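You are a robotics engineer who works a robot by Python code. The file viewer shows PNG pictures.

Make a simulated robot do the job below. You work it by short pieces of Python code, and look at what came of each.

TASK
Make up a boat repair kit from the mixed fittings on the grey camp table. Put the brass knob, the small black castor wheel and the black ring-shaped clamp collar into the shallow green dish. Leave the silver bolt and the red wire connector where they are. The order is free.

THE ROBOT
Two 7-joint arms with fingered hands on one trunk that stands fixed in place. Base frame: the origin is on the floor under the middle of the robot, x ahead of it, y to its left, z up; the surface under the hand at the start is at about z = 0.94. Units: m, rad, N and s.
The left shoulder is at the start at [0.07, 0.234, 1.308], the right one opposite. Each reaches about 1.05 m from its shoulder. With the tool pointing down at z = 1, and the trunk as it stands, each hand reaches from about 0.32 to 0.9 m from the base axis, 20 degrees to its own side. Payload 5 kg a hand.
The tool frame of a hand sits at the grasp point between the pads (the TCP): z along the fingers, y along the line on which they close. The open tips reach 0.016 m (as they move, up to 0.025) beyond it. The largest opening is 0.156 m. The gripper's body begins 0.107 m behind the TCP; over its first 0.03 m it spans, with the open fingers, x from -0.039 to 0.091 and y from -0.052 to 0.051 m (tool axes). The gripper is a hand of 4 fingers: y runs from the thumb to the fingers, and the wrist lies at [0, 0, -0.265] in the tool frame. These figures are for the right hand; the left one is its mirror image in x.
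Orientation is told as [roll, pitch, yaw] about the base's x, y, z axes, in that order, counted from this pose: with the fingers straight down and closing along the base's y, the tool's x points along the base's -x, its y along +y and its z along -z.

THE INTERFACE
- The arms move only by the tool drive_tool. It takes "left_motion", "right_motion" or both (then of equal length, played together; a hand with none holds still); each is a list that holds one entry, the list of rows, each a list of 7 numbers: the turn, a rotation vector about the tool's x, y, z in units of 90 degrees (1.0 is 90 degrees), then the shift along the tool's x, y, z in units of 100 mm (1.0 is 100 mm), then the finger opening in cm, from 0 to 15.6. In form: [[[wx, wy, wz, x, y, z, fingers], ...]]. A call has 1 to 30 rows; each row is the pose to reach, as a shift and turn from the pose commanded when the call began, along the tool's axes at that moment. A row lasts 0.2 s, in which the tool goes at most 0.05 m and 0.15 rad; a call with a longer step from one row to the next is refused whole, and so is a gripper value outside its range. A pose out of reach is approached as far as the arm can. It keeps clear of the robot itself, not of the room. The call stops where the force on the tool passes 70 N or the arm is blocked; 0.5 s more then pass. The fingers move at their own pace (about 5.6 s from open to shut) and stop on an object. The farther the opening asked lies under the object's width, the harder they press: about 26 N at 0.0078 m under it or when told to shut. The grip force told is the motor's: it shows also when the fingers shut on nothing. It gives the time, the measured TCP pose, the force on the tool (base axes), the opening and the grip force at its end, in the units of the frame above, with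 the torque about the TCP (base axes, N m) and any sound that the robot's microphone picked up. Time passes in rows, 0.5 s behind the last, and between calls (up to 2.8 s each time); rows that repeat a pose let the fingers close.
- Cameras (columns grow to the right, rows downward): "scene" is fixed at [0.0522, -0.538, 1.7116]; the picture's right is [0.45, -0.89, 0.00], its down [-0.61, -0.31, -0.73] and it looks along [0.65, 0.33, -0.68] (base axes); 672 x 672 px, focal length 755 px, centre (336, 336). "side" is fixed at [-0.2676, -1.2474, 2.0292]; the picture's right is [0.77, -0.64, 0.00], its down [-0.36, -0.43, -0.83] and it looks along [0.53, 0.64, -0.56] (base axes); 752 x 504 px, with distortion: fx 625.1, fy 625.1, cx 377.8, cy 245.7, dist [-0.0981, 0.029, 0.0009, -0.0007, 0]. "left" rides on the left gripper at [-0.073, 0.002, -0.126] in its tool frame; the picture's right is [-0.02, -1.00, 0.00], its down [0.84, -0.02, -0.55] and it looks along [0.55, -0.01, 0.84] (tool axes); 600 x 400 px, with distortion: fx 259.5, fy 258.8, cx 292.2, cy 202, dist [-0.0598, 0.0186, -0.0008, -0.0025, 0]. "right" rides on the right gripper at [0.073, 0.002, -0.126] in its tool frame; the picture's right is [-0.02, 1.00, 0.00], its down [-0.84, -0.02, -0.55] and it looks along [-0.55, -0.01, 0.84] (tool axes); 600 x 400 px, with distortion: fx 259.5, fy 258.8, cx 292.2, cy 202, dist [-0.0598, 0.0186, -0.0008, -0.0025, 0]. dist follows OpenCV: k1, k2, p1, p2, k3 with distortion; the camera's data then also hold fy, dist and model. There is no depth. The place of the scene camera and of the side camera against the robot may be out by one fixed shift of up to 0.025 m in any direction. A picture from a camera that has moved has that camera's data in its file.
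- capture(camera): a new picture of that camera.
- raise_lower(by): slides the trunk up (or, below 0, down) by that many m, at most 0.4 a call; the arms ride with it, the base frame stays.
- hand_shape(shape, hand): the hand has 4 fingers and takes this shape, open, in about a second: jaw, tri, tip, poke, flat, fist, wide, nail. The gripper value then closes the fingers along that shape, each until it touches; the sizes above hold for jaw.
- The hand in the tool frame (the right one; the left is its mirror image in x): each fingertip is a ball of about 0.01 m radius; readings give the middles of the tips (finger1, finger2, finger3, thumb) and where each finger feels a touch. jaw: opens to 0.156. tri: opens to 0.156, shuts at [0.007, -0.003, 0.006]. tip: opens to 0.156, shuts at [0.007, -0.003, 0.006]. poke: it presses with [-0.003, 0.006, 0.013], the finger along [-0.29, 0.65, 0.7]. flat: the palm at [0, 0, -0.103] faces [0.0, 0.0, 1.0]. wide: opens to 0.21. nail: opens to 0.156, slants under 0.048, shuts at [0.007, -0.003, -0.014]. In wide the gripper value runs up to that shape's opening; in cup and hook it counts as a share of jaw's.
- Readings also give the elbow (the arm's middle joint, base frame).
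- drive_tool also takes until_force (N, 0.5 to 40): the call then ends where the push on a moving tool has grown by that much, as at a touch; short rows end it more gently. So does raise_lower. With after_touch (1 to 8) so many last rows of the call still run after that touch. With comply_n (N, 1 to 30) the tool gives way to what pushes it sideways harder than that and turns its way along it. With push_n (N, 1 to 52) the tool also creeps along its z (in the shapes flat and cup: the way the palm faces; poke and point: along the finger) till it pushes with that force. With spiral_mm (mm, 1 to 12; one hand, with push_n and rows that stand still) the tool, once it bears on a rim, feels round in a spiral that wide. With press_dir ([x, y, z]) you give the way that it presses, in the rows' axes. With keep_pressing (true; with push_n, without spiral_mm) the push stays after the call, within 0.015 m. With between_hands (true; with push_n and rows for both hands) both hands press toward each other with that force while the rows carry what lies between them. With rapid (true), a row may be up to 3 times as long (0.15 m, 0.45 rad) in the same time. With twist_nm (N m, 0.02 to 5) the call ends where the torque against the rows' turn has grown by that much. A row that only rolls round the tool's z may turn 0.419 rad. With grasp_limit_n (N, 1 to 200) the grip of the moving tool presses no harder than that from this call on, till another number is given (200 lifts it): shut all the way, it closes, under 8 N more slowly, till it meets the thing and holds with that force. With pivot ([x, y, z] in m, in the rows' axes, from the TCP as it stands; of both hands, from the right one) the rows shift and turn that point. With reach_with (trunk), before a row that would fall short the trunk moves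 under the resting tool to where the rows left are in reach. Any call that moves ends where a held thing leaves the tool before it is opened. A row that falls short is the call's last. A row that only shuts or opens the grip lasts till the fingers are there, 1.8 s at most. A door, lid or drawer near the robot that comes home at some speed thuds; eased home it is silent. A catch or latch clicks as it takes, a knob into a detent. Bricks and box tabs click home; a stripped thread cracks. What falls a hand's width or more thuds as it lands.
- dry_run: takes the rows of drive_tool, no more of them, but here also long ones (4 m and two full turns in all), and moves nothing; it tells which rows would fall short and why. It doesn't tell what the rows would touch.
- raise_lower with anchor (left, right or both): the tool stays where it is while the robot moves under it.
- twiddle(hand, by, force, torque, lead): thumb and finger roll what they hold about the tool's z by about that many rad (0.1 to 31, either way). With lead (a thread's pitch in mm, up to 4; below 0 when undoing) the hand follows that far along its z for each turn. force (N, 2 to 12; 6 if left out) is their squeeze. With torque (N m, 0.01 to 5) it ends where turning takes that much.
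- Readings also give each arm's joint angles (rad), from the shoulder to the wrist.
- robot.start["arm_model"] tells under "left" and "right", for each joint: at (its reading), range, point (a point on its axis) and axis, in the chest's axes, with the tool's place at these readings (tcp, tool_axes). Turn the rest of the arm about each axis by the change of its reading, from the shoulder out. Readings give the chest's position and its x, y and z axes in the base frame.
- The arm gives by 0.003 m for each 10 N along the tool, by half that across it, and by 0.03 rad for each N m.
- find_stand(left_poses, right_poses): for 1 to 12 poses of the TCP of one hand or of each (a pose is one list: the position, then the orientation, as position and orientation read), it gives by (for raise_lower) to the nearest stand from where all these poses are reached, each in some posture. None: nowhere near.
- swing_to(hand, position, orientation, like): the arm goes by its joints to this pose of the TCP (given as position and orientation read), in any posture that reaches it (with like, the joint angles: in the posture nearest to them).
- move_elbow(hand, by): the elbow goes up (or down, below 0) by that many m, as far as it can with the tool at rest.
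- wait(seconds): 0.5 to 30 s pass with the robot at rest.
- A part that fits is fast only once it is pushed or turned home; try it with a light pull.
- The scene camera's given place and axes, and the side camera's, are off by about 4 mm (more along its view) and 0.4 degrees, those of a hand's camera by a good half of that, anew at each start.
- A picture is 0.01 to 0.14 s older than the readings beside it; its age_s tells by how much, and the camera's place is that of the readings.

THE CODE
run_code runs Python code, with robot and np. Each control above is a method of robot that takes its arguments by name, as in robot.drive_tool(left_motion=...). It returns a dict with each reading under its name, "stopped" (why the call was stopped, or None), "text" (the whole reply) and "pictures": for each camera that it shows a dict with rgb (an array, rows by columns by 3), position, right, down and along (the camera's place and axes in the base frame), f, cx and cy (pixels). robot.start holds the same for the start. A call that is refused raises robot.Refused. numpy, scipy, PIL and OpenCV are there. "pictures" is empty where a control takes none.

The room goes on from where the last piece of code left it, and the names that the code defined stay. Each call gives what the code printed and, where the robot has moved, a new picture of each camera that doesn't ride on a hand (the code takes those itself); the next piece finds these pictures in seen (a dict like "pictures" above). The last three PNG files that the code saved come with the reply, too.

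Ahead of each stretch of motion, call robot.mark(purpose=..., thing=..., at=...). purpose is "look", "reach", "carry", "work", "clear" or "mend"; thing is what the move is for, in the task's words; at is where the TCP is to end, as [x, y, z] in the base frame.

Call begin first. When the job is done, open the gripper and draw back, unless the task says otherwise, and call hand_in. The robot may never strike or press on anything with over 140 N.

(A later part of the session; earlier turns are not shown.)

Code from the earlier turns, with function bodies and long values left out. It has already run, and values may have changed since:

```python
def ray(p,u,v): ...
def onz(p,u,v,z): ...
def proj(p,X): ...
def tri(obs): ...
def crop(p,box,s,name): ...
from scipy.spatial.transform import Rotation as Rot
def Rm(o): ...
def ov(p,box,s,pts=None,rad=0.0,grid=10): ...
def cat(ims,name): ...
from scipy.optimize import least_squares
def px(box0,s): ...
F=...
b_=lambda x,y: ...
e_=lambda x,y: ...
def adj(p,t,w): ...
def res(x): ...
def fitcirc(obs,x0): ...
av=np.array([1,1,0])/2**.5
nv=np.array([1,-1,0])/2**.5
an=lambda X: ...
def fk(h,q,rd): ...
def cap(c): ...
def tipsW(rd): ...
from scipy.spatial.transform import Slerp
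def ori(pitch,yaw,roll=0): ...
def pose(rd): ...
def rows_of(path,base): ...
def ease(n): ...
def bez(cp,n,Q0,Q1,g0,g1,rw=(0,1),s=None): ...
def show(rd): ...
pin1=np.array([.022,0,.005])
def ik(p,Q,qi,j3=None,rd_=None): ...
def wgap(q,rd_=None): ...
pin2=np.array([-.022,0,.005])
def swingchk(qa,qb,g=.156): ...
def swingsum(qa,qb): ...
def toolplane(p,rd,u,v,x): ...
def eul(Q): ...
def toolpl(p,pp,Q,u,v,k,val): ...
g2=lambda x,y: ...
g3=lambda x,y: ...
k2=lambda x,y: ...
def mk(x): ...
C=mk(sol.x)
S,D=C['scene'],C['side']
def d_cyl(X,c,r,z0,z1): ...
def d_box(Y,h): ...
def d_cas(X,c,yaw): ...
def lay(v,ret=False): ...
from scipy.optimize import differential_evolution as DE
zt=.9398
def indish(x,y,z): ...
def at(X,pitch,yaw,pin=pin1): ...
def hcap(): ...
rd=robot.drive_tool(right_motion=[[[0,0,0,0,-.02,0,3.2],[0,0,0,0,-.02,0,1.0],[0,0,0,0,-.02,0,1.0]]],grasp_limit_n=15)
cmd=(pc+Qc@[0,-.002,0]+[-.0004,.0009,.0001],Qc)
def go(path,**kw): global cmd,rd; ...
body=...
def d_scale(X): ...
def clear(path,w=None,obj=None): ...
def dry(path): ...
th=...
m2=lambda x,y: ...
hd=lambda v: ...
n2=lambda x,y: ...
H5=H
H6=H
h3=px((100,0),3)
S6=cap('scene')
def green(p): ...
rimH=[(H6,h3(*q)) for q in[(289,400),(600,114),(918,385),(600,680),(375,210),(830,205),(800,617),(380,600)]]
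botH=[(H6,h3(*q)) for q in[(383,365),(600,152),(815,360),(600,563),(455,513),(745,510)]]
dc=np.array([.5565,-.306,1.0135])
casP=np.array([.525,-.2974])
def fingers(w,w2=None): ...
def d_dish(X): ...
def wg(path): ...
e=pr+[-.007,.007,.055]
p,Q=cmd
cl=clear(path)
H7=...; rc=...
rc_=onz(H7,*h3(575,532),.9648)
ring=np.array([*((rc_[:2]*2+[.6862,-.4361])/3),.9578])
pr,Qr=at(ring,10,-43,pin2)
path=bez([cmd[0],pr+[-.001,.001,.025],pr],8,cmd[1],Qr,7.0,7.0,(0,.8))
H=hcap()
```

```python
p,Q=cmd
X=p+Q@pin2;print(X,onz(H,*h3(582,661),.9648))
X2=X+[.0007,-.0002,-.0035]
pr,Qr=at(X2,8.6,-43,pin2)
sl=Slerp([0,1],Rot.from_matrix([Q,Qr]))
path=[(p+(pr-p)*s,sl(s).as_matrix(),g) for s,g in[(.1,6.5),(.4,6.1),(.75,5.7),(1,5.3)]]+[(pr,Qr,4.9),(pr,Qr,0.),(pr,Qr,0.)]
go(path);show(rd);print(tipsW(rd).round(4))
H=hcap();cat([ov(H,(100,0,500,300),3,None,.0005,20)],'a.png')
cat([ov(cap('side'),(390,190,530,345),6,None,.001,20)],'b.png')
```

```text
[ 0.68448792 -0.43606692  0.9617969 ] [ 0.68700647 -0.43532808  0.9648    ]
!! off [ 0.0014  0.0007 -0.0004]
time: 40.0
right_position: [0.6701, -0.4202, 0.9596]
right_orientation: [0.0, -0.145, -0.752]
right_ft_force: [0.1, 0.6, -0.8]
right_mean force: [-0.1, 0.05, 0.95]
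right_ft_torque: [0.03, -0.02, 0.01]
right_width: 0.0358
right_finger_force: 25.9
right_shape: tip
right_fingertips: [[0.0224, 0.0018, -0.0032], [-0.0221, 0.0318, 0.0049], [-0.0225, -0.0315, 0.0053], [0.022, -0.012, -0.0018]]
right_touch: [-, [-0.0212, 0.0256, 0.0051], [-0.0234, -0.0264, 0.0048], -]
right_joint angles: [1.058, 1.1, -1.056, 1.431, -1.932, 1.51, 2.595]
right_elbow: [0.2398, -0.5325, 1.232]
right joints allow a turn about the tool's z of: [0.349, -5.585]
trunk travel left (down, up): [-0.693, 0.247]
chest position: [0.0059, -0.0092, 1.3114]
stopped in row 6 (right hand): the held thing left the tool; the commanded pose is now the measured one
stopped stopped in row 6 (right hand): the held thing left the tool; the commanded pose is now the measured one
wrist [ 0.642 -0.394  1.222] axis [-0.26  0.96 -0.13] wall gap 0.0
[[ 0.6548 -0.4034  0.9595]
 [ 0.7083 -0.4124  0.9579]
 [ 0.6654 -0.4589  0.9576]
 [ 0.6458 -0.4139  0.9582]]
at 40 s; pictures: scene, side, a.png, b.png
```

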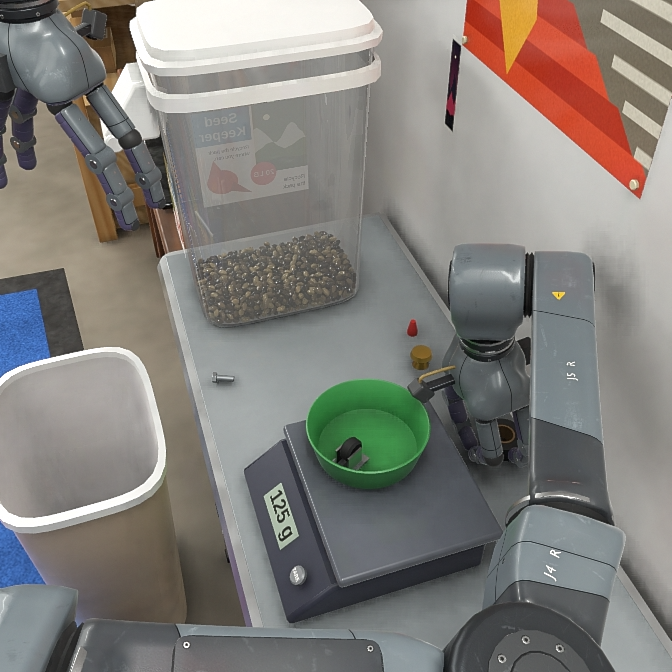

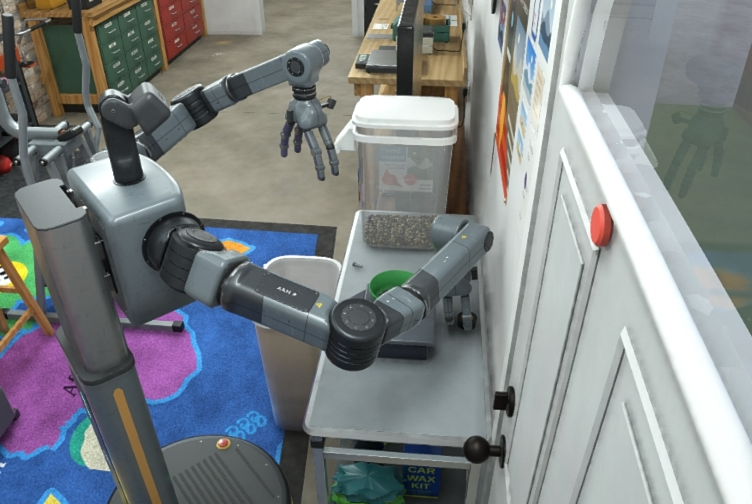

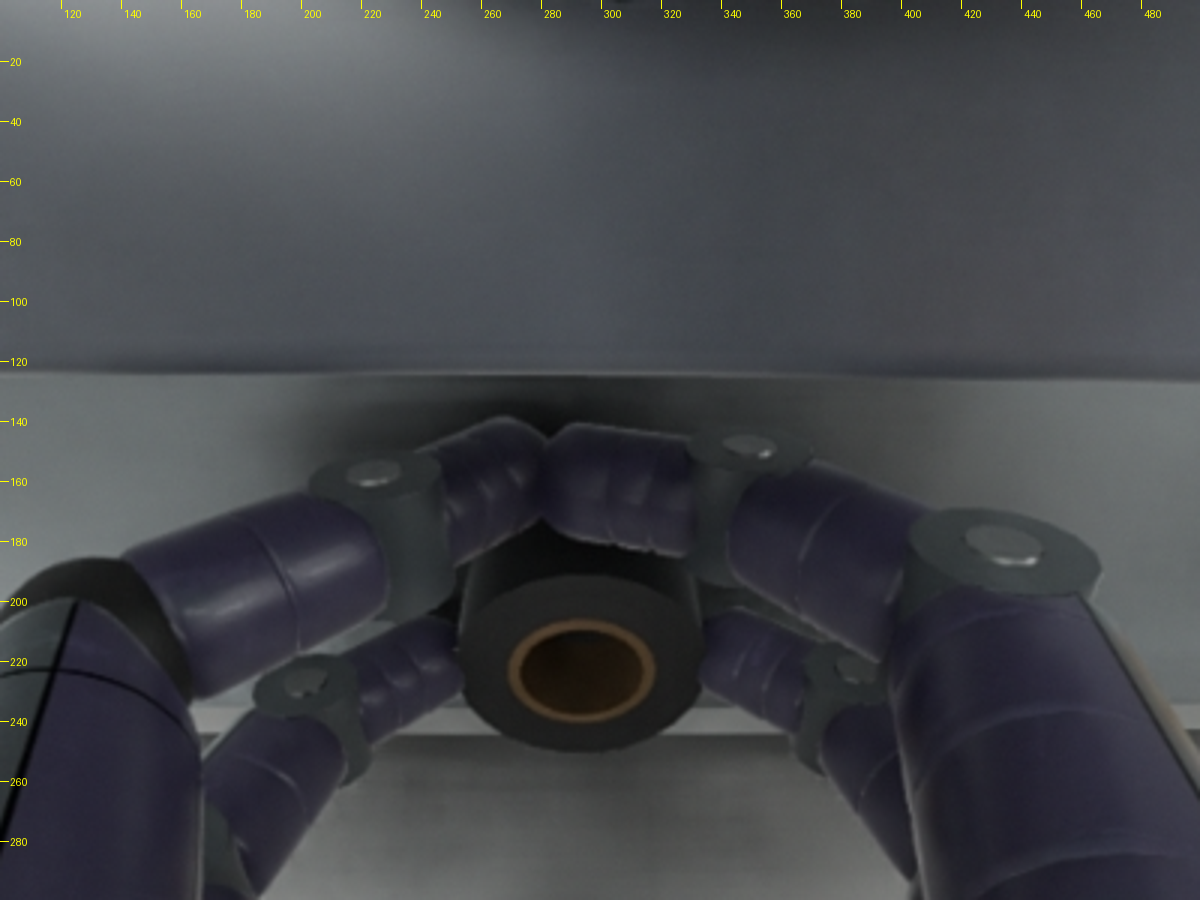

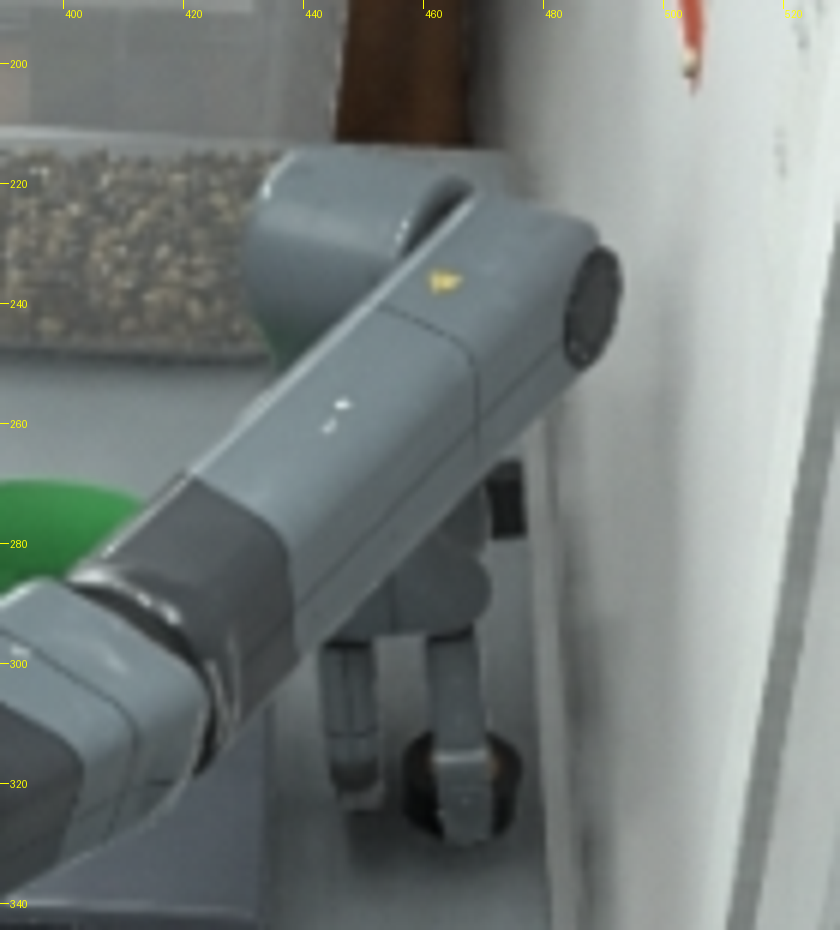

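```python
Ha=hcap();pg,Qg=pose(rd)
def chain(x,s,T,Dp,Pp):
    ch=np.vstack([np.linspace(T,Dp,5),np.linspace(Dp,Pp,6)[1:]]);return np.c_[np.full(len(ch),x),s*ch[:,0],ch[:,1]]
shutN=np.vstack([chain(.022,1,[.002,-.002],[.03,-.017],[.049,-.055]),chain(.022,-1,[.008,0],[.03,-.02],[.052,-.055])])
held=np.vstack([shutN,fingers(.0,.046),fingers(.03,.052),fingers(.058)])
ringpts=np.vstack([np.c_[.026*np.cos(th),.026*np.sin(th),0*th+zz] for zz in(-.0175,.007)])@Qg   # about the pinch, tool axes
def ringpose(v,ret=False):
    x,y,h,pit,yw=v;Q=ori(pit,yw);c=Rot.from_euler('z',yw,degrees=True).apply([x,y,h])
    X=(held-pin2)@Q.T+c;Y=ringpts@Q.T+c;cp=casP-dc[:2]
    o=dict(fd=d_dish(X).min()-.01,fc=d_cas(X,cp,-14.6).min()-.01,rd=(.0575+Y[:,2]*.235-np.hypot(Y[:,0],Y[:,1])).min(),rc=d_cas(Y,cp,-14.6).min(),low=Y[:,2].min()+.003)
    if ret:return {k:round(float(a)*1000,1) for k,a in o.items()},Y[:,2].mean()-.0123
    return Y[:,2].mean()+.5*Y[:,2].min()+20*sum(max(0,.003-a) for a in o.values())
for yw in(-43,-30,-15):
  for pb in((-15,9),(-4,9),(8,9)):
    s=DE(ringpose,[(.018,.036),(-.006,.006),(.015,.06),pb,(yw-.1,yw+.1)],seed=0,maxiter=50,tol=1e-4,polish=False);print(s.x.round(4),ringpose(s.x,1))
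robot.mark(purpose='carry',thing='black ring-shaped clamp collar',at=[.561,-.310,1.055])
p,Q=cmd
go([(p+[-h*.12,h*.12,h],Q,0.) for h in(.002,.006,.011,.016,.02)]);show(rd)
H=hcap();cat([ov(Ha,(210,120,380,270),4,None,.001,20),ov(H,(210,120,380,270),4,None,.001,20)],'a.png')
```

```text
[ 2.42000e-02 -0.00000e+00  3.52000e-02 -1.49810e+01 -4.29007e+01] ({'fd': 3.0, 'fc': 3.0, 'rd': 14.0, 'rc': 10.0, 'low': 11.9}, np.float64(0.01809046922260934))
[ 3.25000e-02 -0.00000e+00  3.93000e-02 -3.98650e+00 -4.30579e+01] ({'fd': 3.1, 'fc': 3.0, 'rd': 7.3, 'rc': 19.0, 'low': 19.7}, np.float64(0.021885207470291324))
[ 3.51000e-02  1.40000e-03  4.53000e-02  8.00000e+00 -4.29257e+01] ({'fd': 4.4, 'fc': 3.0, 'rd': 3.0, 'rc': 24.8, 'low': 30.6}, np.float64(0.027725539354607476))
[ 2.38000e-02  0.00000e+00  3.50000e-02 -1.49279e+01 -3.00180e+01] ({'fd': 3.0, 'fc': 3.0, 'rd': 14.3, 'rc': 11.2, 'low': 11.6}, np.float64(0.017838159906448))
[  0.032   -0.       0.0389  -3.9877 -29.9406] ({'fd': 3.0, 'fc': 3.0, 'rd': 7.7, 'rc': 20.0, 'low': 19.2}, np.float64(0.021425947865769852))
[ 3.48000e-02  2.70000e-03  4.40000e-02  8.00730e+00 -2.99159e+01] ({'fd': 3.0, 'fc': 3.0, 'rd': 3.0, 'rc': 26.2, 'low': 29.4}, np.float64(0.02643829235333133))
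[  0.0224   0.       0.0343 -14.9778 -15.0186] ({'fd': 3.1, 'fc': 3.0, 'rd': 15.6, 'rc': 10.4, 'low': 10.9}, np.float64(0.0171684149207912))
[  0.0306   0.       0.0377  -3.9832 -15.0944] ({'fd': 3.0, 'fc': 3.0, 'rd': 8.7, 'rc': 19.6, 'low': 18.1}, np.float64(0.0202722560299698))
[ 3.43000e-02  1.00000e-04  4.19000e-02  8.00030e+00 -1.49766e+01] ({'fd': 4.2, 'fc': 3.0, 'rd': 3.0, 'rc': 26.0, 'low': 27.2}, np.float64(0.024337415162124204))
err [-0.0002 -0.0006 -0.0005]
time: 43.9
right_position: [0.6675, -0.4184, 0.9791]
right_orientation: [0.0, -0.145, -0.752]
right_ft_force: [-0.3, 0.0, -1.3]
right_ft_torque: [0.03, -0.02, -0.01]
right_width: 0.0347
right_finger_force: 5.8
right_shape: tip
right_fingertips: [[0.022, 0.0036, -0.0031], [-0.0221, 0.0318, 0.0049], [-0.0223, -0.0325, 0.0066], [0.022, -0.013, 0.0007]]
right_touch: [-, [-0.0204, 0.0265, 0.005], [-0.0228, -0.0256, 0.0065], -]
right_joint angles: [1.077, 1.11, -1.042, 1.456, -1.923, 1.545, 2.604]
right_elbow: [0.2376, -0.5368, 1.2361]
right joints allow a turn about the tool's z of: [0.349, -5.585]
trunk travel left (down, up): [-0.693, 0.247]
chest position: [0.0059, -0.009, 1.3114]
stopped None
wrist [ 0.64  -0.392  1.241] axis [-0.27  0.95 -0.13] wall gap 0.003
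at 44 s; pictures: scene, side, a.png
```

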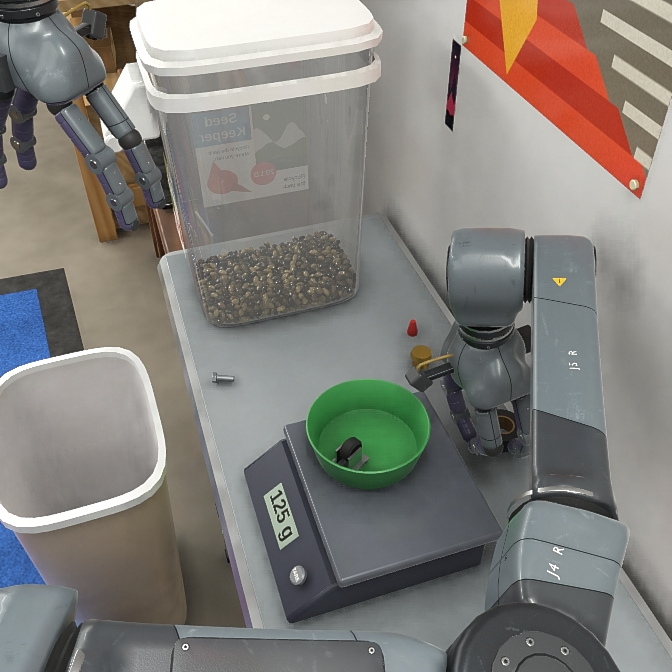

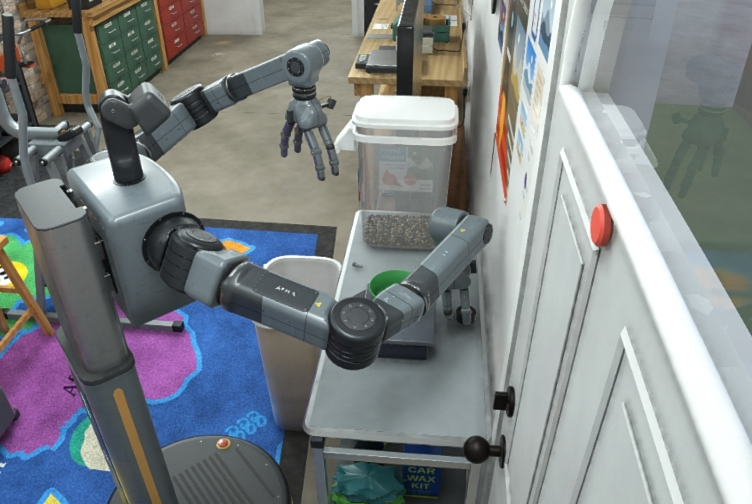

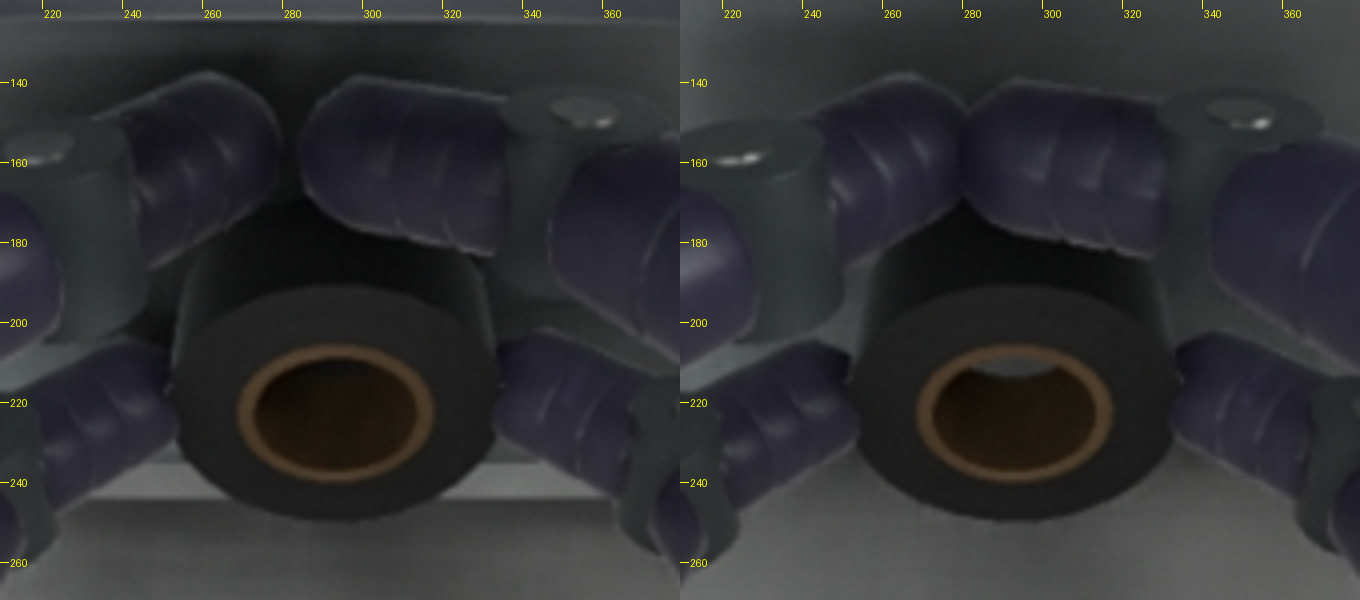

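```python
ims=[]
for i in range(3):
    r=robot.capture(camera='right');print(r['text'][:400]);ims.append(ov(r['pictures']['right'],(230,130,360,260),4,None,.001,20))
cat(ims,'a.png')
```

```text
taken
taken
taken
at 46 s; pictures: a.png
```

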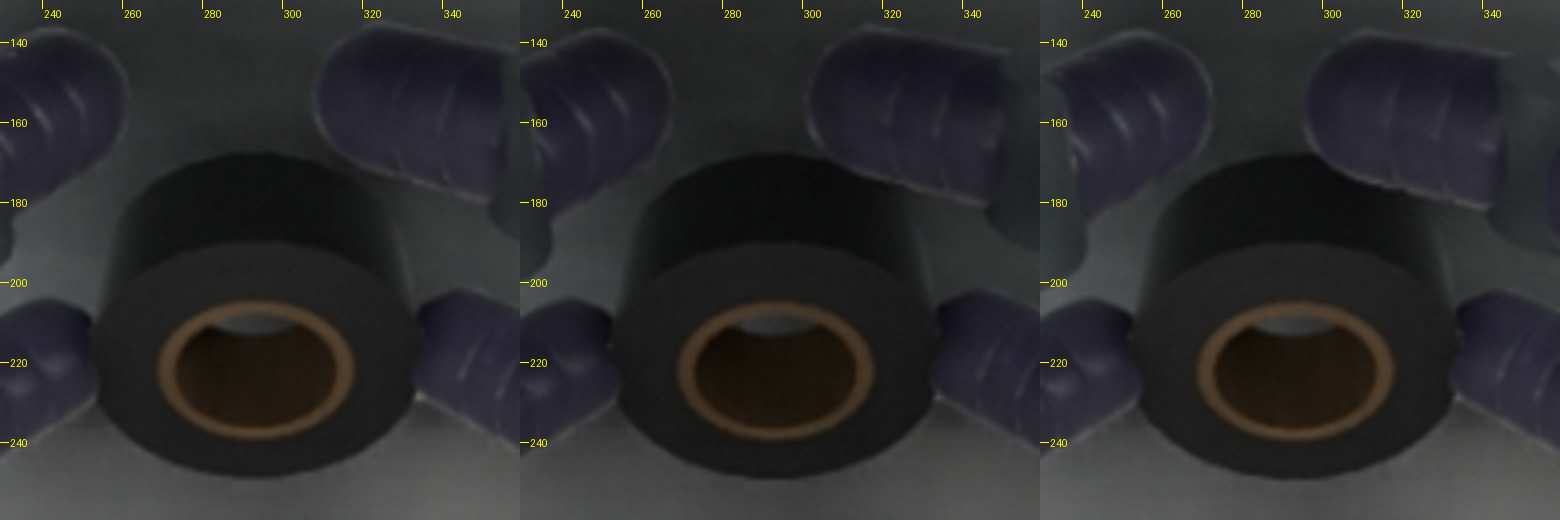

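```python
held=np.vstack([shutN,fingers(.0,.046),fingers(.03,.052),fingers(.055)])
v=[.0275,0,.033,-13,-40];print(ringpose(v,1))
pp,Qp=at(dc+Rot.from_euler('z',v[4],degrees=True).apply(v[:3]),v[3],v[4],pin2)
p,Q=cmd;e=pp+[0,0,.014]
path=bez([p,p+[-.008,.008,.14],e+[.012,-.012,.09],e],17,Q,Qp,0.,0.,(.42,.95))
cl=clear(path,.046,(ringpts+pin2,0));w_=wg(path);print(cl,w_)
r=robot.dry_run(right_motion=[rows_of(path+[(pp,Qp,0.)],cmd)])['text'].split('\n')[0];print(r)
if cl['fdish']>8 and cl['odish']>8 and min(w_)>=2 and r.startswith('every'):
    robot.mark(purpose='carry',thing='black ring-shaped clamp collar',at=[float(v) for v in pp.round(3)])
    go(path);show(rd)
    H=hcap();circ=np.vstack([dc+np.c_[.0575*np.cos(th),.0575*np.sin(th),0*th],dc+np.c_[.069*np.cos(th),.069*np.sin(th),0*th+.0425]])
    cat([ov(H,(100,0,500,330),3,circ,.0007,20)],'a.png')
```

```text
({'fd': 1.3, 'fc': 1.4, 'rd': 10.3, 'rc': 13.3, 'low': 10.3}, np.float64(0.015808883651688622))
{'fdish': 12, 'fscale': 22, 'fwall': 47, 'fbox': 249, 'ftable': 24, 'fred': 171, 'bdish': 35, 'bscale': 67, 'bwall': 40, 'bbox': 264, 'btable': 142, 'bred': 215, 'odish': 13, 'oscale': 19, 'owall': 32, 'obox': 294, 'otable': 23, 'ored': 202} [4, 5, 6, 9, 14, 22, 32, 39, 40, 44, 50, 55, 57, 55, 53, 55, 56]
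every row is in reach
err [ 0.0015 -0.001  -0.0013]
time: 52.0
right_position: [0.5635, -0.3116, 1.069]
right_orientation: [0.003, 0.228, -0.695]
right_ft_force: [0.3, -0.3, -0.3]
right_ft_torque: [0.02, 0.05, -0.02]
right_width: 0.0356
right_finger_force: 26.1
right_shape: tip
right_fingertips: [[0.0225, 0.0024, -0.0047], [-0.0221, 0.0318, 0.0049], [-0.0222, -0.0326, 0.0048], [0.0224, -0.0122, -0.0005]]
right_touch: [-, [-0.0222, 0.025, 0.0045], [-0.023, -0.0244, 0.0059], -]
right_joint angles: [1.086, 1.115, -0.944, 1.611, -1.569, 1.854, 2.724]
right_elbow: [0.2372, -0.5357, 1.2399]
right joints allow a turn about the tool's z of: [0.175, -5.585]
trunk travel left (down, up): [-0.693, 0.247]
chest position: [0.0061, -0.0091, 1.3114]
stopped None
wrist [ 0.609 -0.351  1.327] axis [-0.43  0.88  0.2 ] wall gap 0.053
at 52 s; pictures: scene, side, a.png
```

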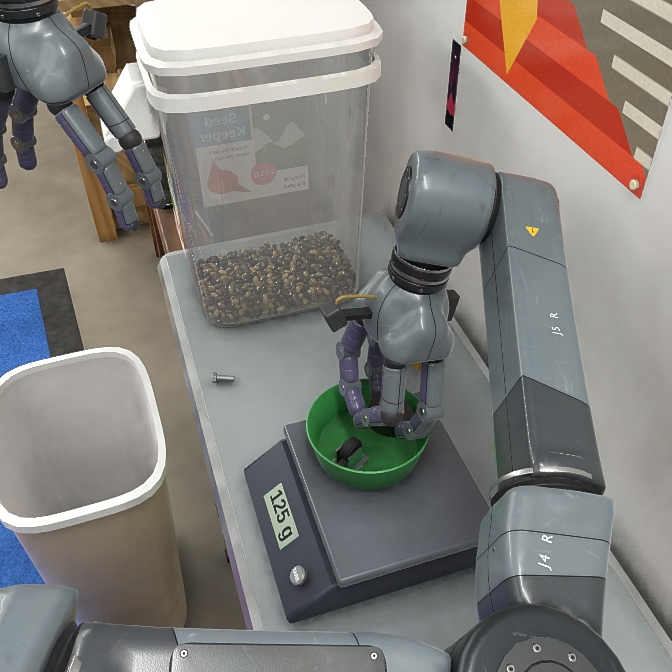

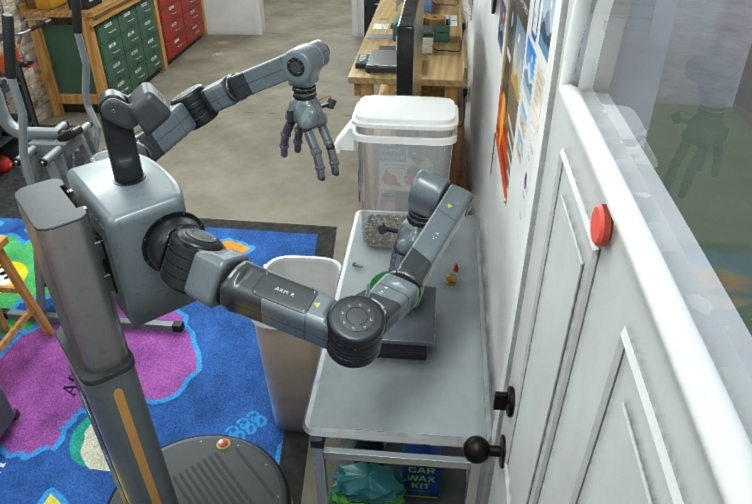

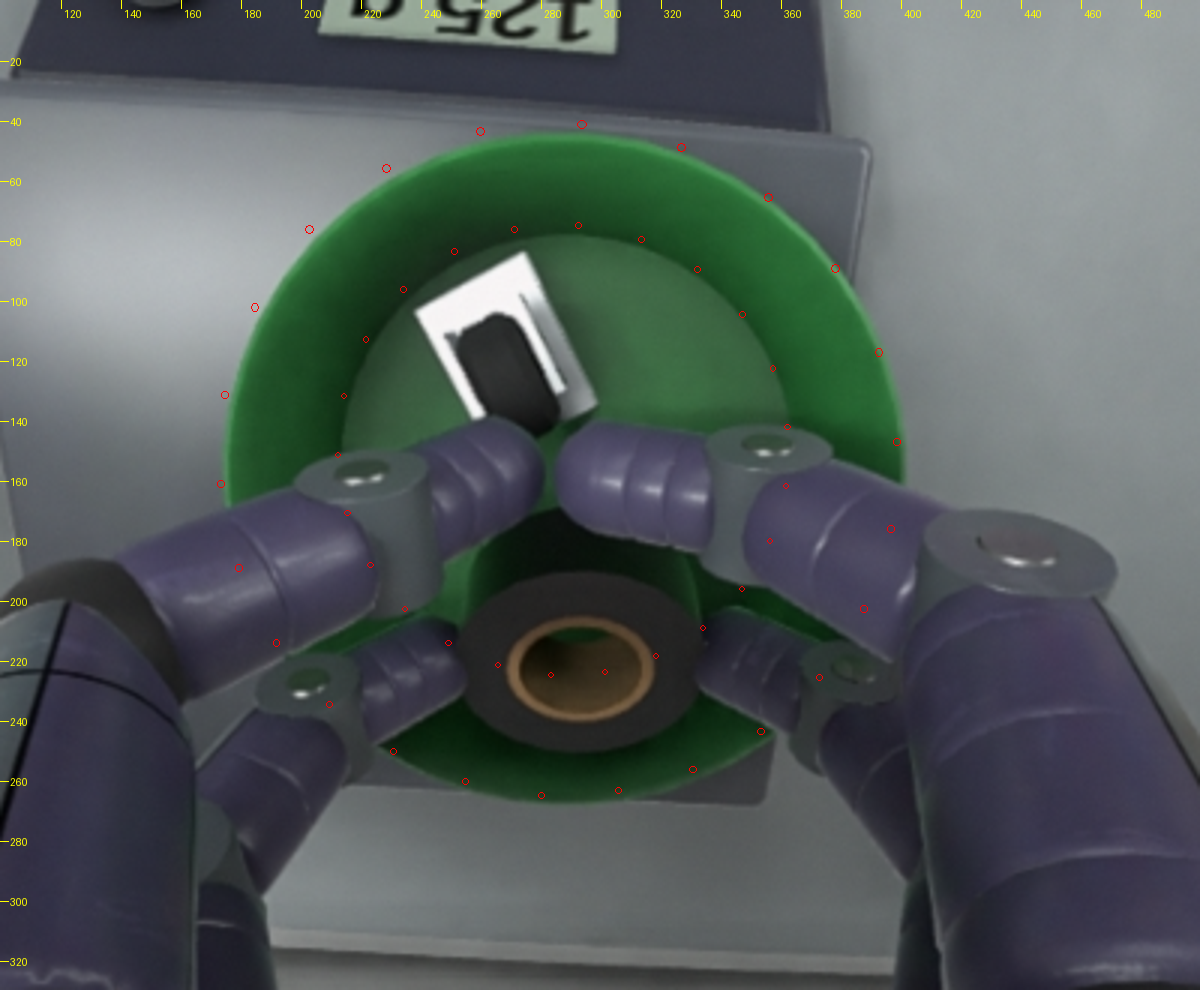

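```python
p,Q=cmd;e=p+[0,0,-.0155]-Q[:,1]*.0007
go([(p+(e-p)*s,Q,0.) for s in(.25,.5,.72,.88,1.)],until_force=2.0);print(rd['stopped'],rd['right_position'],rd['right_ft_force'],rd.get('right_touch'))
p,Q=cmd;up=p+[0,0,.04]
robot.mark(purpose='clear',thing='black ring-shaped clamp collar',at=[float(v) for v in up.round(3)])
go([(p,Q,5.6)]*2);show(rd)
H=hcap();cat([ov(H,(100,0,500,330),3,circ,.0007,20)],'a.png')
```

```text
!! off [-0.0007  0.0003  0.0012]
stopped in row 5 (right hand): the force on the tool changed by as much as was asked; the commanded pose now lies on the row's line, as far along as the tool got [0.5613, -0.3112, 1.0556] [-0.4, 0.0, 1.2] [None, [-0.0222, 0.0245, 0.0051], [-0.0233, -0.0248, 0.006], None]
err [-0.0001 -0.0007  0.0002]
time: 57.0
right_position: [0.5612, -0.3119, 1.0558]
right_orientation: [0.005, 0.226, -0.695]
right_ft_force: [-1.0, -0.6, 1.5]
right_mean force: [-0.45, -0.17, 1.02]
right_ft_torque: [-0.03, -0.05, -0.03]
right_width: 0.0567
right_finger_force: 0.1
right_shape: tip
right_fingertips: [[0.022, 0.038, 0.0061], [-0.0223, 0.0369, 0.0066], [-0.0223, -0.0382, 0.0059], [0.0224, -0.0378, 0.0063]]
right_touch: [-, [-0.0263, 0.0565, -0.004], [-0.0252, -0.0577, -0.0035], -]
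right_joint angles: [1.063, 1.126, -0.951, 1.618, -1.576, 1.826, 2.717]
right_elbow: [0.2303, -0.5413, 1.2371]
right joints allow a turn about the tool's z of: [0.175, -5.585]
trunk travel left (down, up): [-0.693, 0.247]
chest position: [0.0055, -0.0088, 1.3114]
stopped None
wrist [ 0.606 -0.351  1.314] axis [-0.42  0.89  0.2 ] wall gap 0.055
at 57 s; pictures: scene, side, a.png
```

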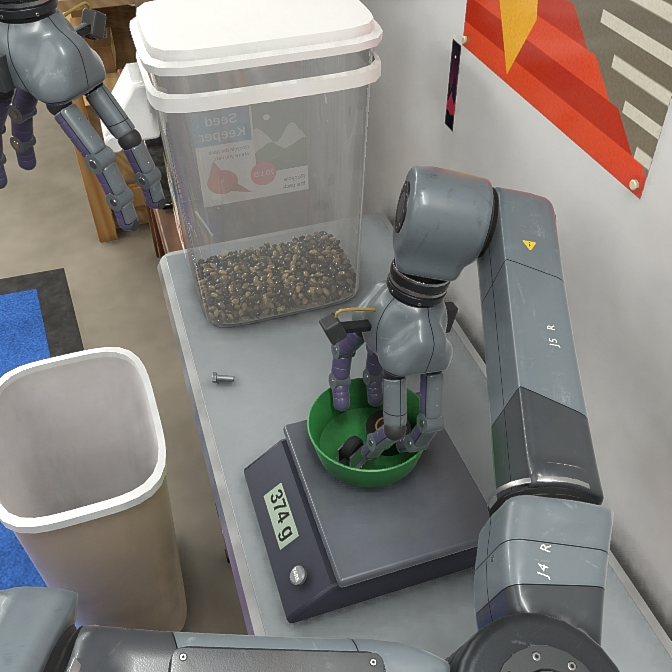

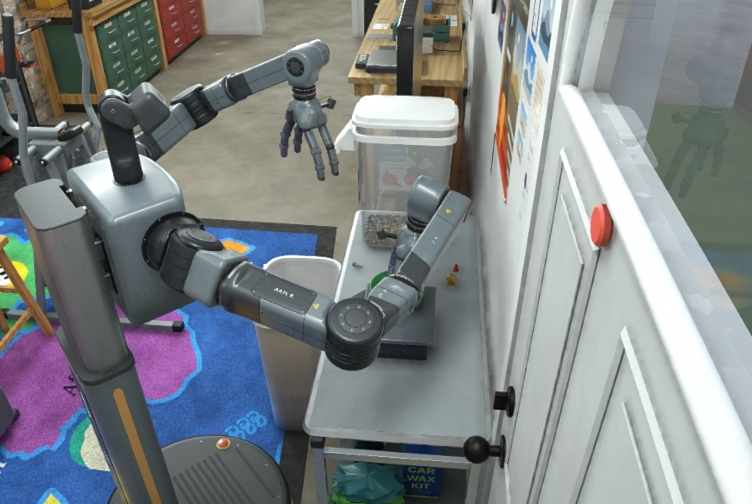

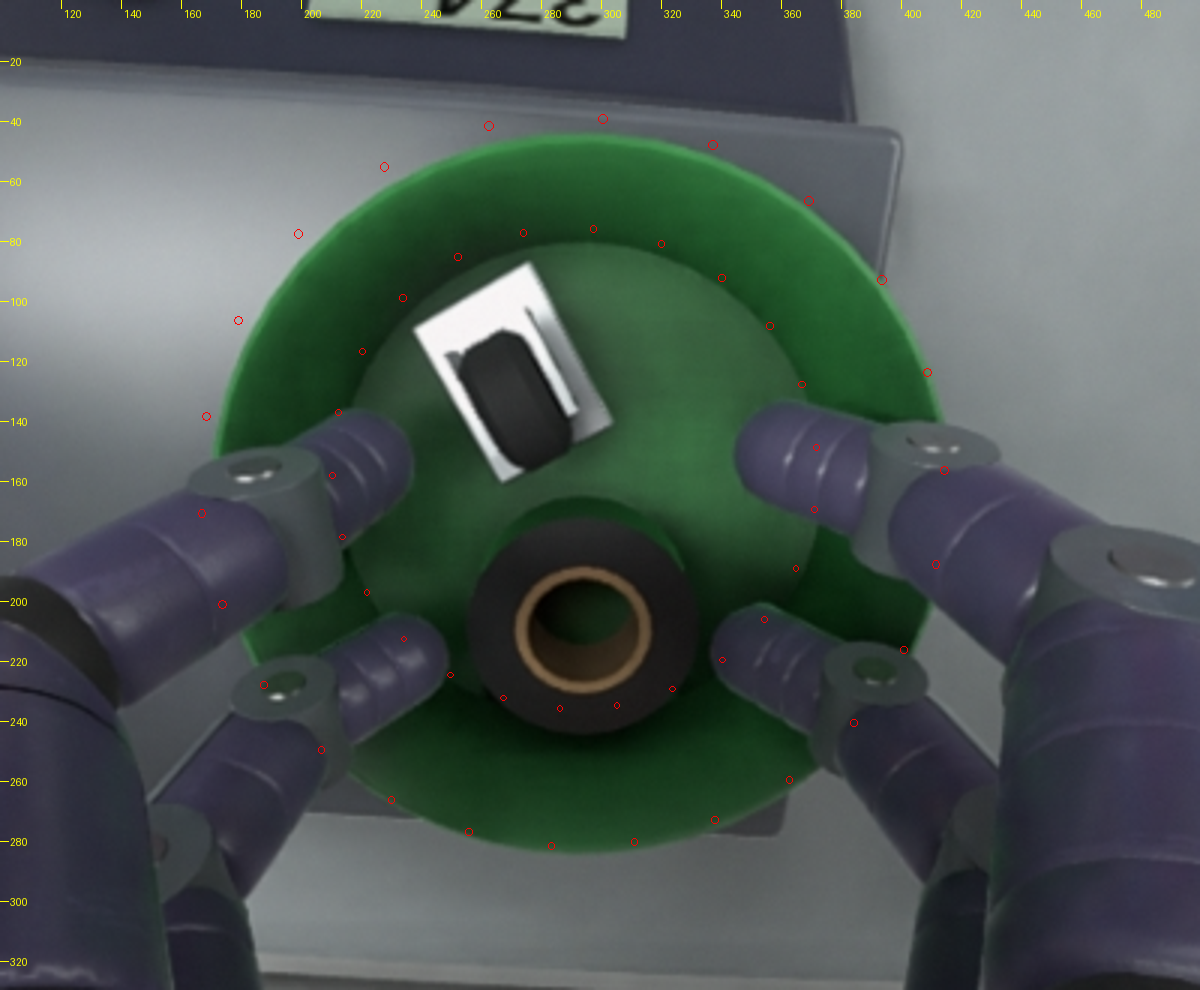

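```python
p,Q=cmd
go(bez([p,up],4,Q,ori(-8,-38),5.6,5.2,(.3,1)));show(rd)
H=hcap();H8=H;cat([ov(H,(100,0,500,330),3,None,.0007,20)],'a.png')
```

```text
err [-0.0008 -0.0008 -0.0012]
time: 58.2
right_position: [0.5605, -0.312, 1.0944]
right_orientation: [-0.009, 0.141, -0.666]
right_ft_force: [0.6, -1.0, 0.6]
right_ft_torque: [0.02, 0.02, -0.01]
right_width: 0.0519
right_finger_force: 0.1
right_shape: tip
right_fingertips: [[0.0226, 0.0362, 0.006], [-0.0218, 0.0352, 0.0054], [-0.0215, -0.0343, 0.006], [0.0215, -0.0348, 0.0061]]
right_joint angles: [1.129, 1.124, -0.932, 1.67, -1.614, 1.885, 2.738]
right_elbow: [0.2367, -0.5389, 1.2498]
right joints allow a turn about the tool's z of: [0.175, -5.585]
trunk travel left (down, up): [-0.693, 0.247]
chest position: [0.0059, -0.009, 1.3114]
stopped None
wrist [ 0.591 -0.333  1.357] axis [-0.47  0.87  0.12] wall gap 0.079
at 58 s; pictures: scene, side, a.png
```

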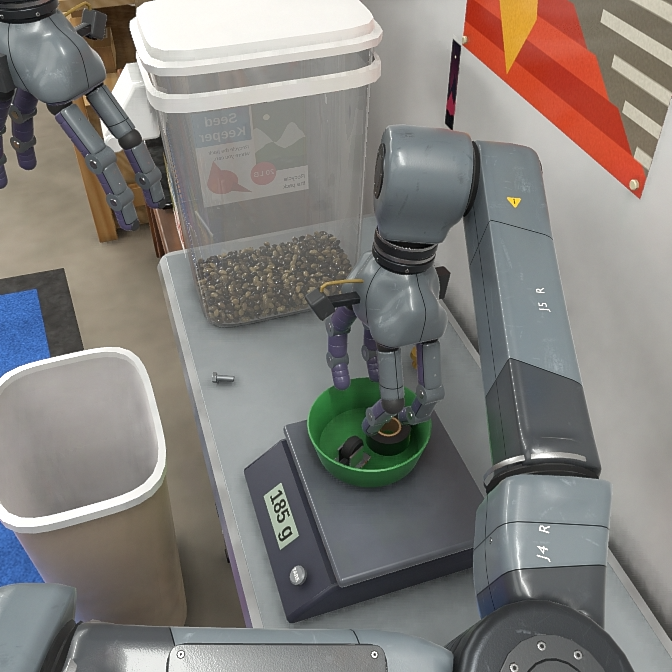

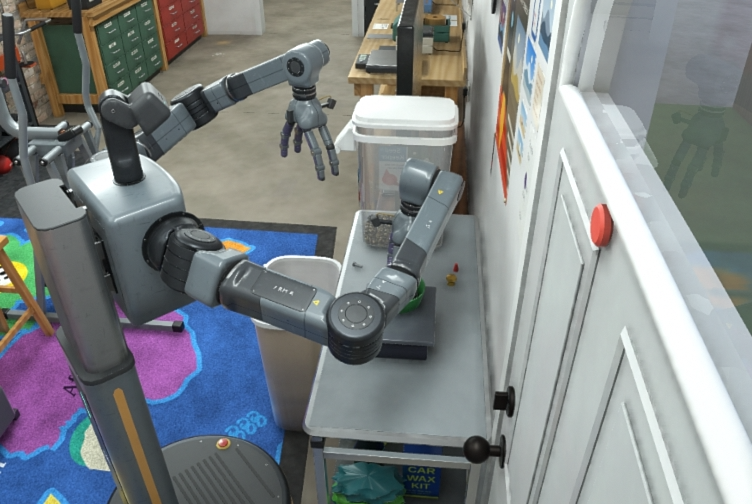

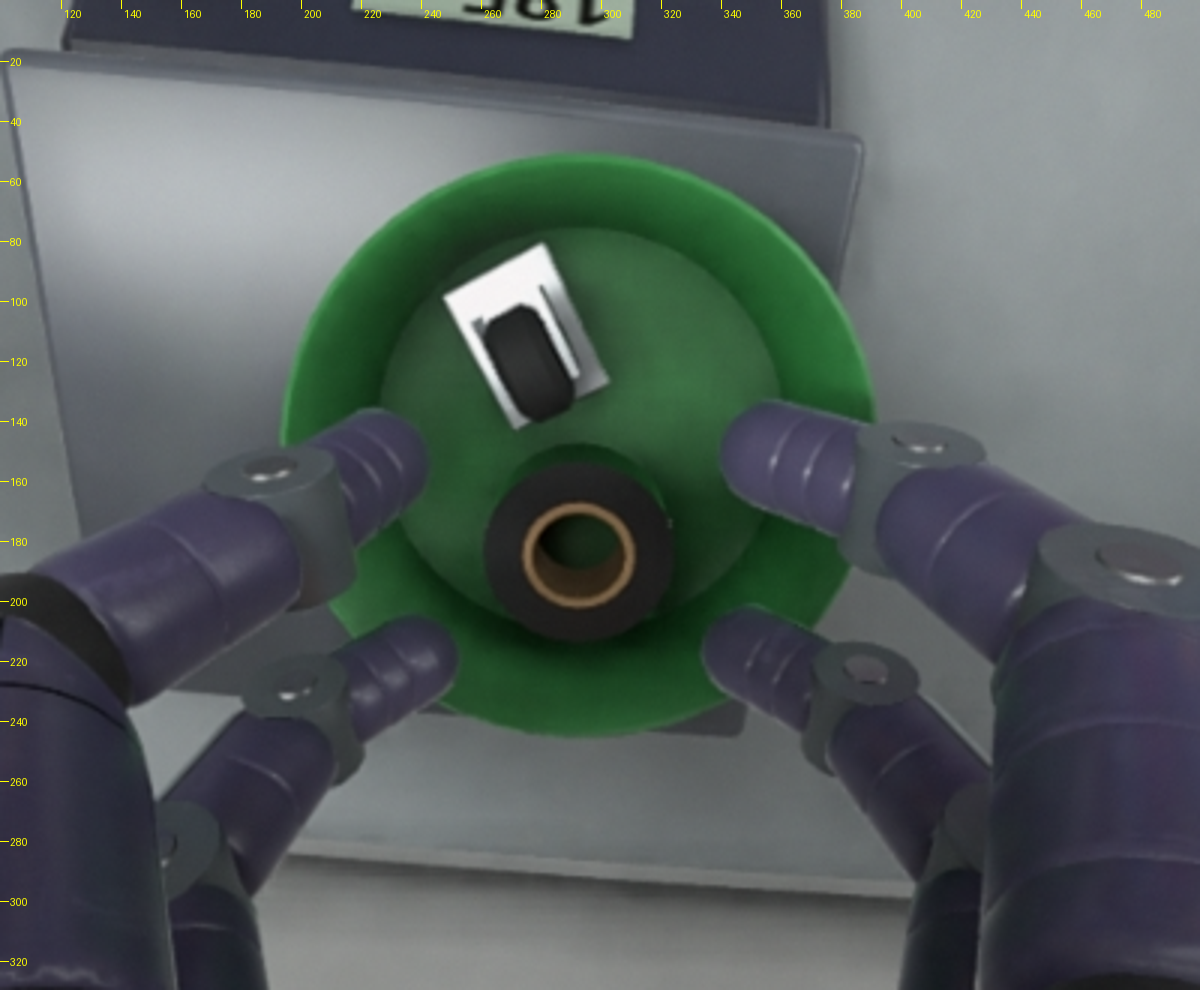

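```python
X=np.array([onz(H8,*h3(*q),1.056)[:2] for q in[(281,440),(580,152),(877,420),(580,737),(375,230),(790,235),(820,618),(335,610)]]);s=least_squares(lambda x:np.linalg.norm(X-x[:2],axis=1)-x[2],[.55,-.3,.07]);print('rim',s.x.round(4),np.abs(s.fun).max().round(4))
dc=np.array([*s.x[:2],1.0135])
cp=np.mean([onz(H8,*h3(*q),1.0155) for q in[(443,297),(543,243),(610,381),(514,431)]],0)[:2]-dc[:2]
rp=onz(H8,*h3(579,554),1.038)[:2]-dc[:2];print(cp,rp)
# finger model, widened to the rim touches that were felt
def fingers(w,w2=None):
    out=[]
    for x,ww in((.022,w),(-.022,w if w2 is None else w2)):
        al=np.radians(np.interp(ww,[0,.02,.035,.06,.156],[55,51,48,44,0]))
        T=np.array([ww/2+.0095,.006]);Dp=T+.028*np.array([np.sin(al),-np.cos(al)]);Pp=np.array([.057+(ww-.02)*.2,-.055]);M=np.array([.038,-.107])
        ch=np.vstack([np.linspace(T,Dp,5),np.linspace(Dp,Pp,6)[1:],np.linspace(Pp,M,5)[1:]])
        for s in(1,-1): out.append(np.c_[np.full(len(ch),x),s*ch[:,0],ch[:,1]])
    return np.vstack(out)
hk=np.vstack([fingers(.02,-.005),fingers(.03,.02),fingers(.038)])
def knobpose(v,ret=False):
    x,y,h,pit,yw=v;Q=ori(pit,yw);X=(hk-pin1)@Q.T+[x,y,h];B=(body-pin1)@Q.T+[x,y,h]
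    o=dict(fd=d_dish(X).min()-.01,fc=d_cas(X,cp,-14.6).min()-.01,fr=d_cyl(X,rp,.026,0,.025).min()-.01,bd=d_dish(B).min()-.005,
      kc=d_cas(np.array([[x,y,0]]),cp,-14.6)[0]-.012,kr=np.hypot(x-rp[0],y-rp[1])-.0415,kw=.0575-.012-np.hypot(x,y))
    if ret:return {k:round(float(a)*1000,1) for k,a in o.items()}
    return h+20*sum(max(0,.002-a) for a in o.values())-.05*min(o.values())
for pb,yb in[((20,60),(40,110)),((20,45),(40,110)),((20,60),(-10,45)),((15,45),(-45,20)),((8,30),(-45,20))]:
    s=DE(knobpose,[(-.045,.045),(-.045,.045),(.012,.06),pb,yb],seed=0,maxiter=80,tol=1e-4,polish=False);print(s.x.round(4).tolist(),knobpose(s.x,1))
```

```text
rim [ 0.5602 -0.3072  0.0691] 0.0002
[-0.03118655  0.00752661] [ 0.01780101 -0.0150989 ]
[0.0096, 0.0323, 0.0221, 48.5893, 73.4968] {'fd': 2.0, 'fc': 2.1, 'fr': 2.1, 'bd': 34.3, 'kc': 11.6, 'kr': 6.6, 'kw': 11.8}
[0.0078, 0.0308, 0.0241, 44.9819, 75.1866] {'fd': 2.0, 'fc': 2.5, 'fr': 2.3, 'bd': 39.2, 'kc': 9.3, 'kr': 5.5, 'kw': 13.7}
[0.0276, 0.0274, 0.0314, 49.2443, 44.8612] {'fd': 2.0, 'fc': 24.4, 'fr': 2.0, 'bd': 34.2, 'kc': 25.5, 'kr': 2.2, 'kw': 6.6}
[0.0026, 0.0257, 0.0449, 15.278, -44.1585] {'fd': 2.0, 'fc': 2.0, 'fr': 13.0, 'bd': 101.0, 'kc': 2.0, 'kr': 2.0, 'kw': 19.7}
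[0.0026, 0.0257, 0.0447, 8.5306, -43.0119] {'fd': 2.0, 'fc': 2.0, 'fr': 12.6, 'bd': 105.4, 'kc': 2.0, 'kr': 2.0, 'kw': 19.7}
at 58 s; pictures: none, as the robot has not moved
```

```python
knob=np.array([.7783,-.2879,zt+.0165])
def armclear(path):
    q=np.array(rd['right_joint angles']);o=[]
    for p,Q,_ in path:
        q,e=ik(p,Q,q,-1.0);pts,ax,T=fk('right',q,rd)
        X=np.vstack([np.linspace(pts[4],pts[5]-ax[5]*.075,10),np.linspace(pts[5],pts[5]+T[:,2]*.1,4)])
        o.append((round(wgap(q)*1000),round((d_dish(X-dc).min()-.05)*1000),round(q[1],2),round(q[6],2)))
    return [tuple(map(float,x)) for x in o]
for yw in(-20,-28):
    pk,Qk=at(knob,45,yw);print(yw,clear([(pk,Qk,4.8)]),armclear([(pk,Qk,4.8)]))
pk,Qk=at(knob,45,-25)
ek=pk+np.array([-.018,.008,.04])
p,Q=cmd
path=bez([p,p+[.06,.015,.035],ek+[-.045,.02,.08],ek],14,Q,Qk,5.2,4.8,(0.,.95))
print(clear(path),armclear(path))
pkp,Qkp=at(dc+[.0096,.0323,.021],48,73)
ec=pkp+[0,-.003,.035]
carry=bez([pk,pk+[-.01,0,.17],ec+[.03,0,.08],ec],24,Qk,Qkp,0,0,(.18,.92))
print(clear(carry,.025),armclear(carry))
dry(path[::2]+[(pk,Qk,4.8)]+carry[3:]+[(pkp,Qkp,0)])
def maxstep(path,base):
    Qs=[base[1]]+[Q for _,Q,_ in path];return max(Rot.from_matrix(a.T@b).magnitude() for a,b in zip(Qs,Qs[1:]))
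print(maxstep(path,cmd),maxstep(carry,(pk,Qk)))
```

```text
-20 {'fdish': 57, 'fscale': 29, 'fwall': 41, 'fbox': 87, 'ftable': 6, 'fred': 15, 'bdish': 23, 'bscale': 22, 'bwall': 105, 'bbox': 121, 'btable': 62, 'bred': 128} [(142.0, 24.0, 0.89, 2.63)]
-28 {'fdish': 58, 'fscale': 31, 'fwall': 44, 'fbox': 87, 'ftable': 6, 'fred': 17, 'bdish': 27, 'bscale': 31, 'bwall': 113, 'bbox': 114, 'btable': 62, 'bred': 123} [(152.0, 34.0, 0.83, 2.74)]
{'fdish': 21, 'fscale': 27, 'fwall': 61, 'fbox': 94, 'ftable': 46, 'fred': 49, 'bdish': 28, 'bscale': 44, 'bwall': 129, 'bbox': 124, 'btable': 102, 'bred': 167} [(81.0, 159.0, 1.14, 2.71), (86.0, 163.0, 1.13, 2.71), (95.0, 168.0, 1.1, 2.71), (105.0, 169.0, 1.07, 2.7), (116.0, 165.0, 1.04, 2.69), (127.0, 158.0, 1.01, 2.68), (137.0, 145.0, 0.98, 2.68), (147.0, 129.0, 0.95, 2.68), (155.0, 110.0, 0.93, 2.68), (163.0, 89.0, 0.92, 2.69), (169.0, 70.0, 0.91, 2.7), (173.0, 54.0, 0.91, 2.71), (169.0, 48.0, 0.9, 2.71), (167.0, 47.0, 0.89, 2.71)]
{'fdish': 21, 'fscale': 32, 'fwall': 47, 'fbox': 93, 'ftable': 7, 'fred': 24, 'bdish': 22, 'bscale': 28, 'bwall': 110, 'bbox': 117, 'btable': 63, 'bred': 126} [(149.0, 30.0, 0.86, 2.7), (149.0, 33.0, 0.86, 2.7), (150.0, 36.0, 0.86, 2.69), (151.0, 41.0, 0.87, 2.69), (153.0, 48.0, 0.88, 2.69), (156.0, 57.0, 0.89, 2.68), (155.0, 65.0, 0.94, 2.64), (149.0, 72.0, 1.02, 2.53), (142.0, 84.0, 1.1, 2.39), (133.0, 97.0, 1.18, 2.23), (123.0, 111.0, 1.26, 2.03), (113.0, 123.0, 1.33, 1.81), (102.0, 132.0, 1.39, 1.55), (91.0, 138.0, 1.44, 1.29), (82.0, 139.0, 1.48, 1.05), (75.0, 139.0, 1.51, 0.84), (69.0, 135.0, 1.52, 0.66), (63.0, 130.0, 1.52, 0.51), (57.0, 122.0, 1.51, 0.4), (54.0, 114.0, 1.5, 0.32), (60.0, 106.0, 1.52, 0.3), (63.0, 100.0, 1.53, 0.28), (65.0, 95.0, 1.54, 0.27), (66.0, 94.0, 1.54, 0.27)]
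every row is in reach
0.10655825353418705 0.14417716764511423
at 58 s; pictures: scene, side
```

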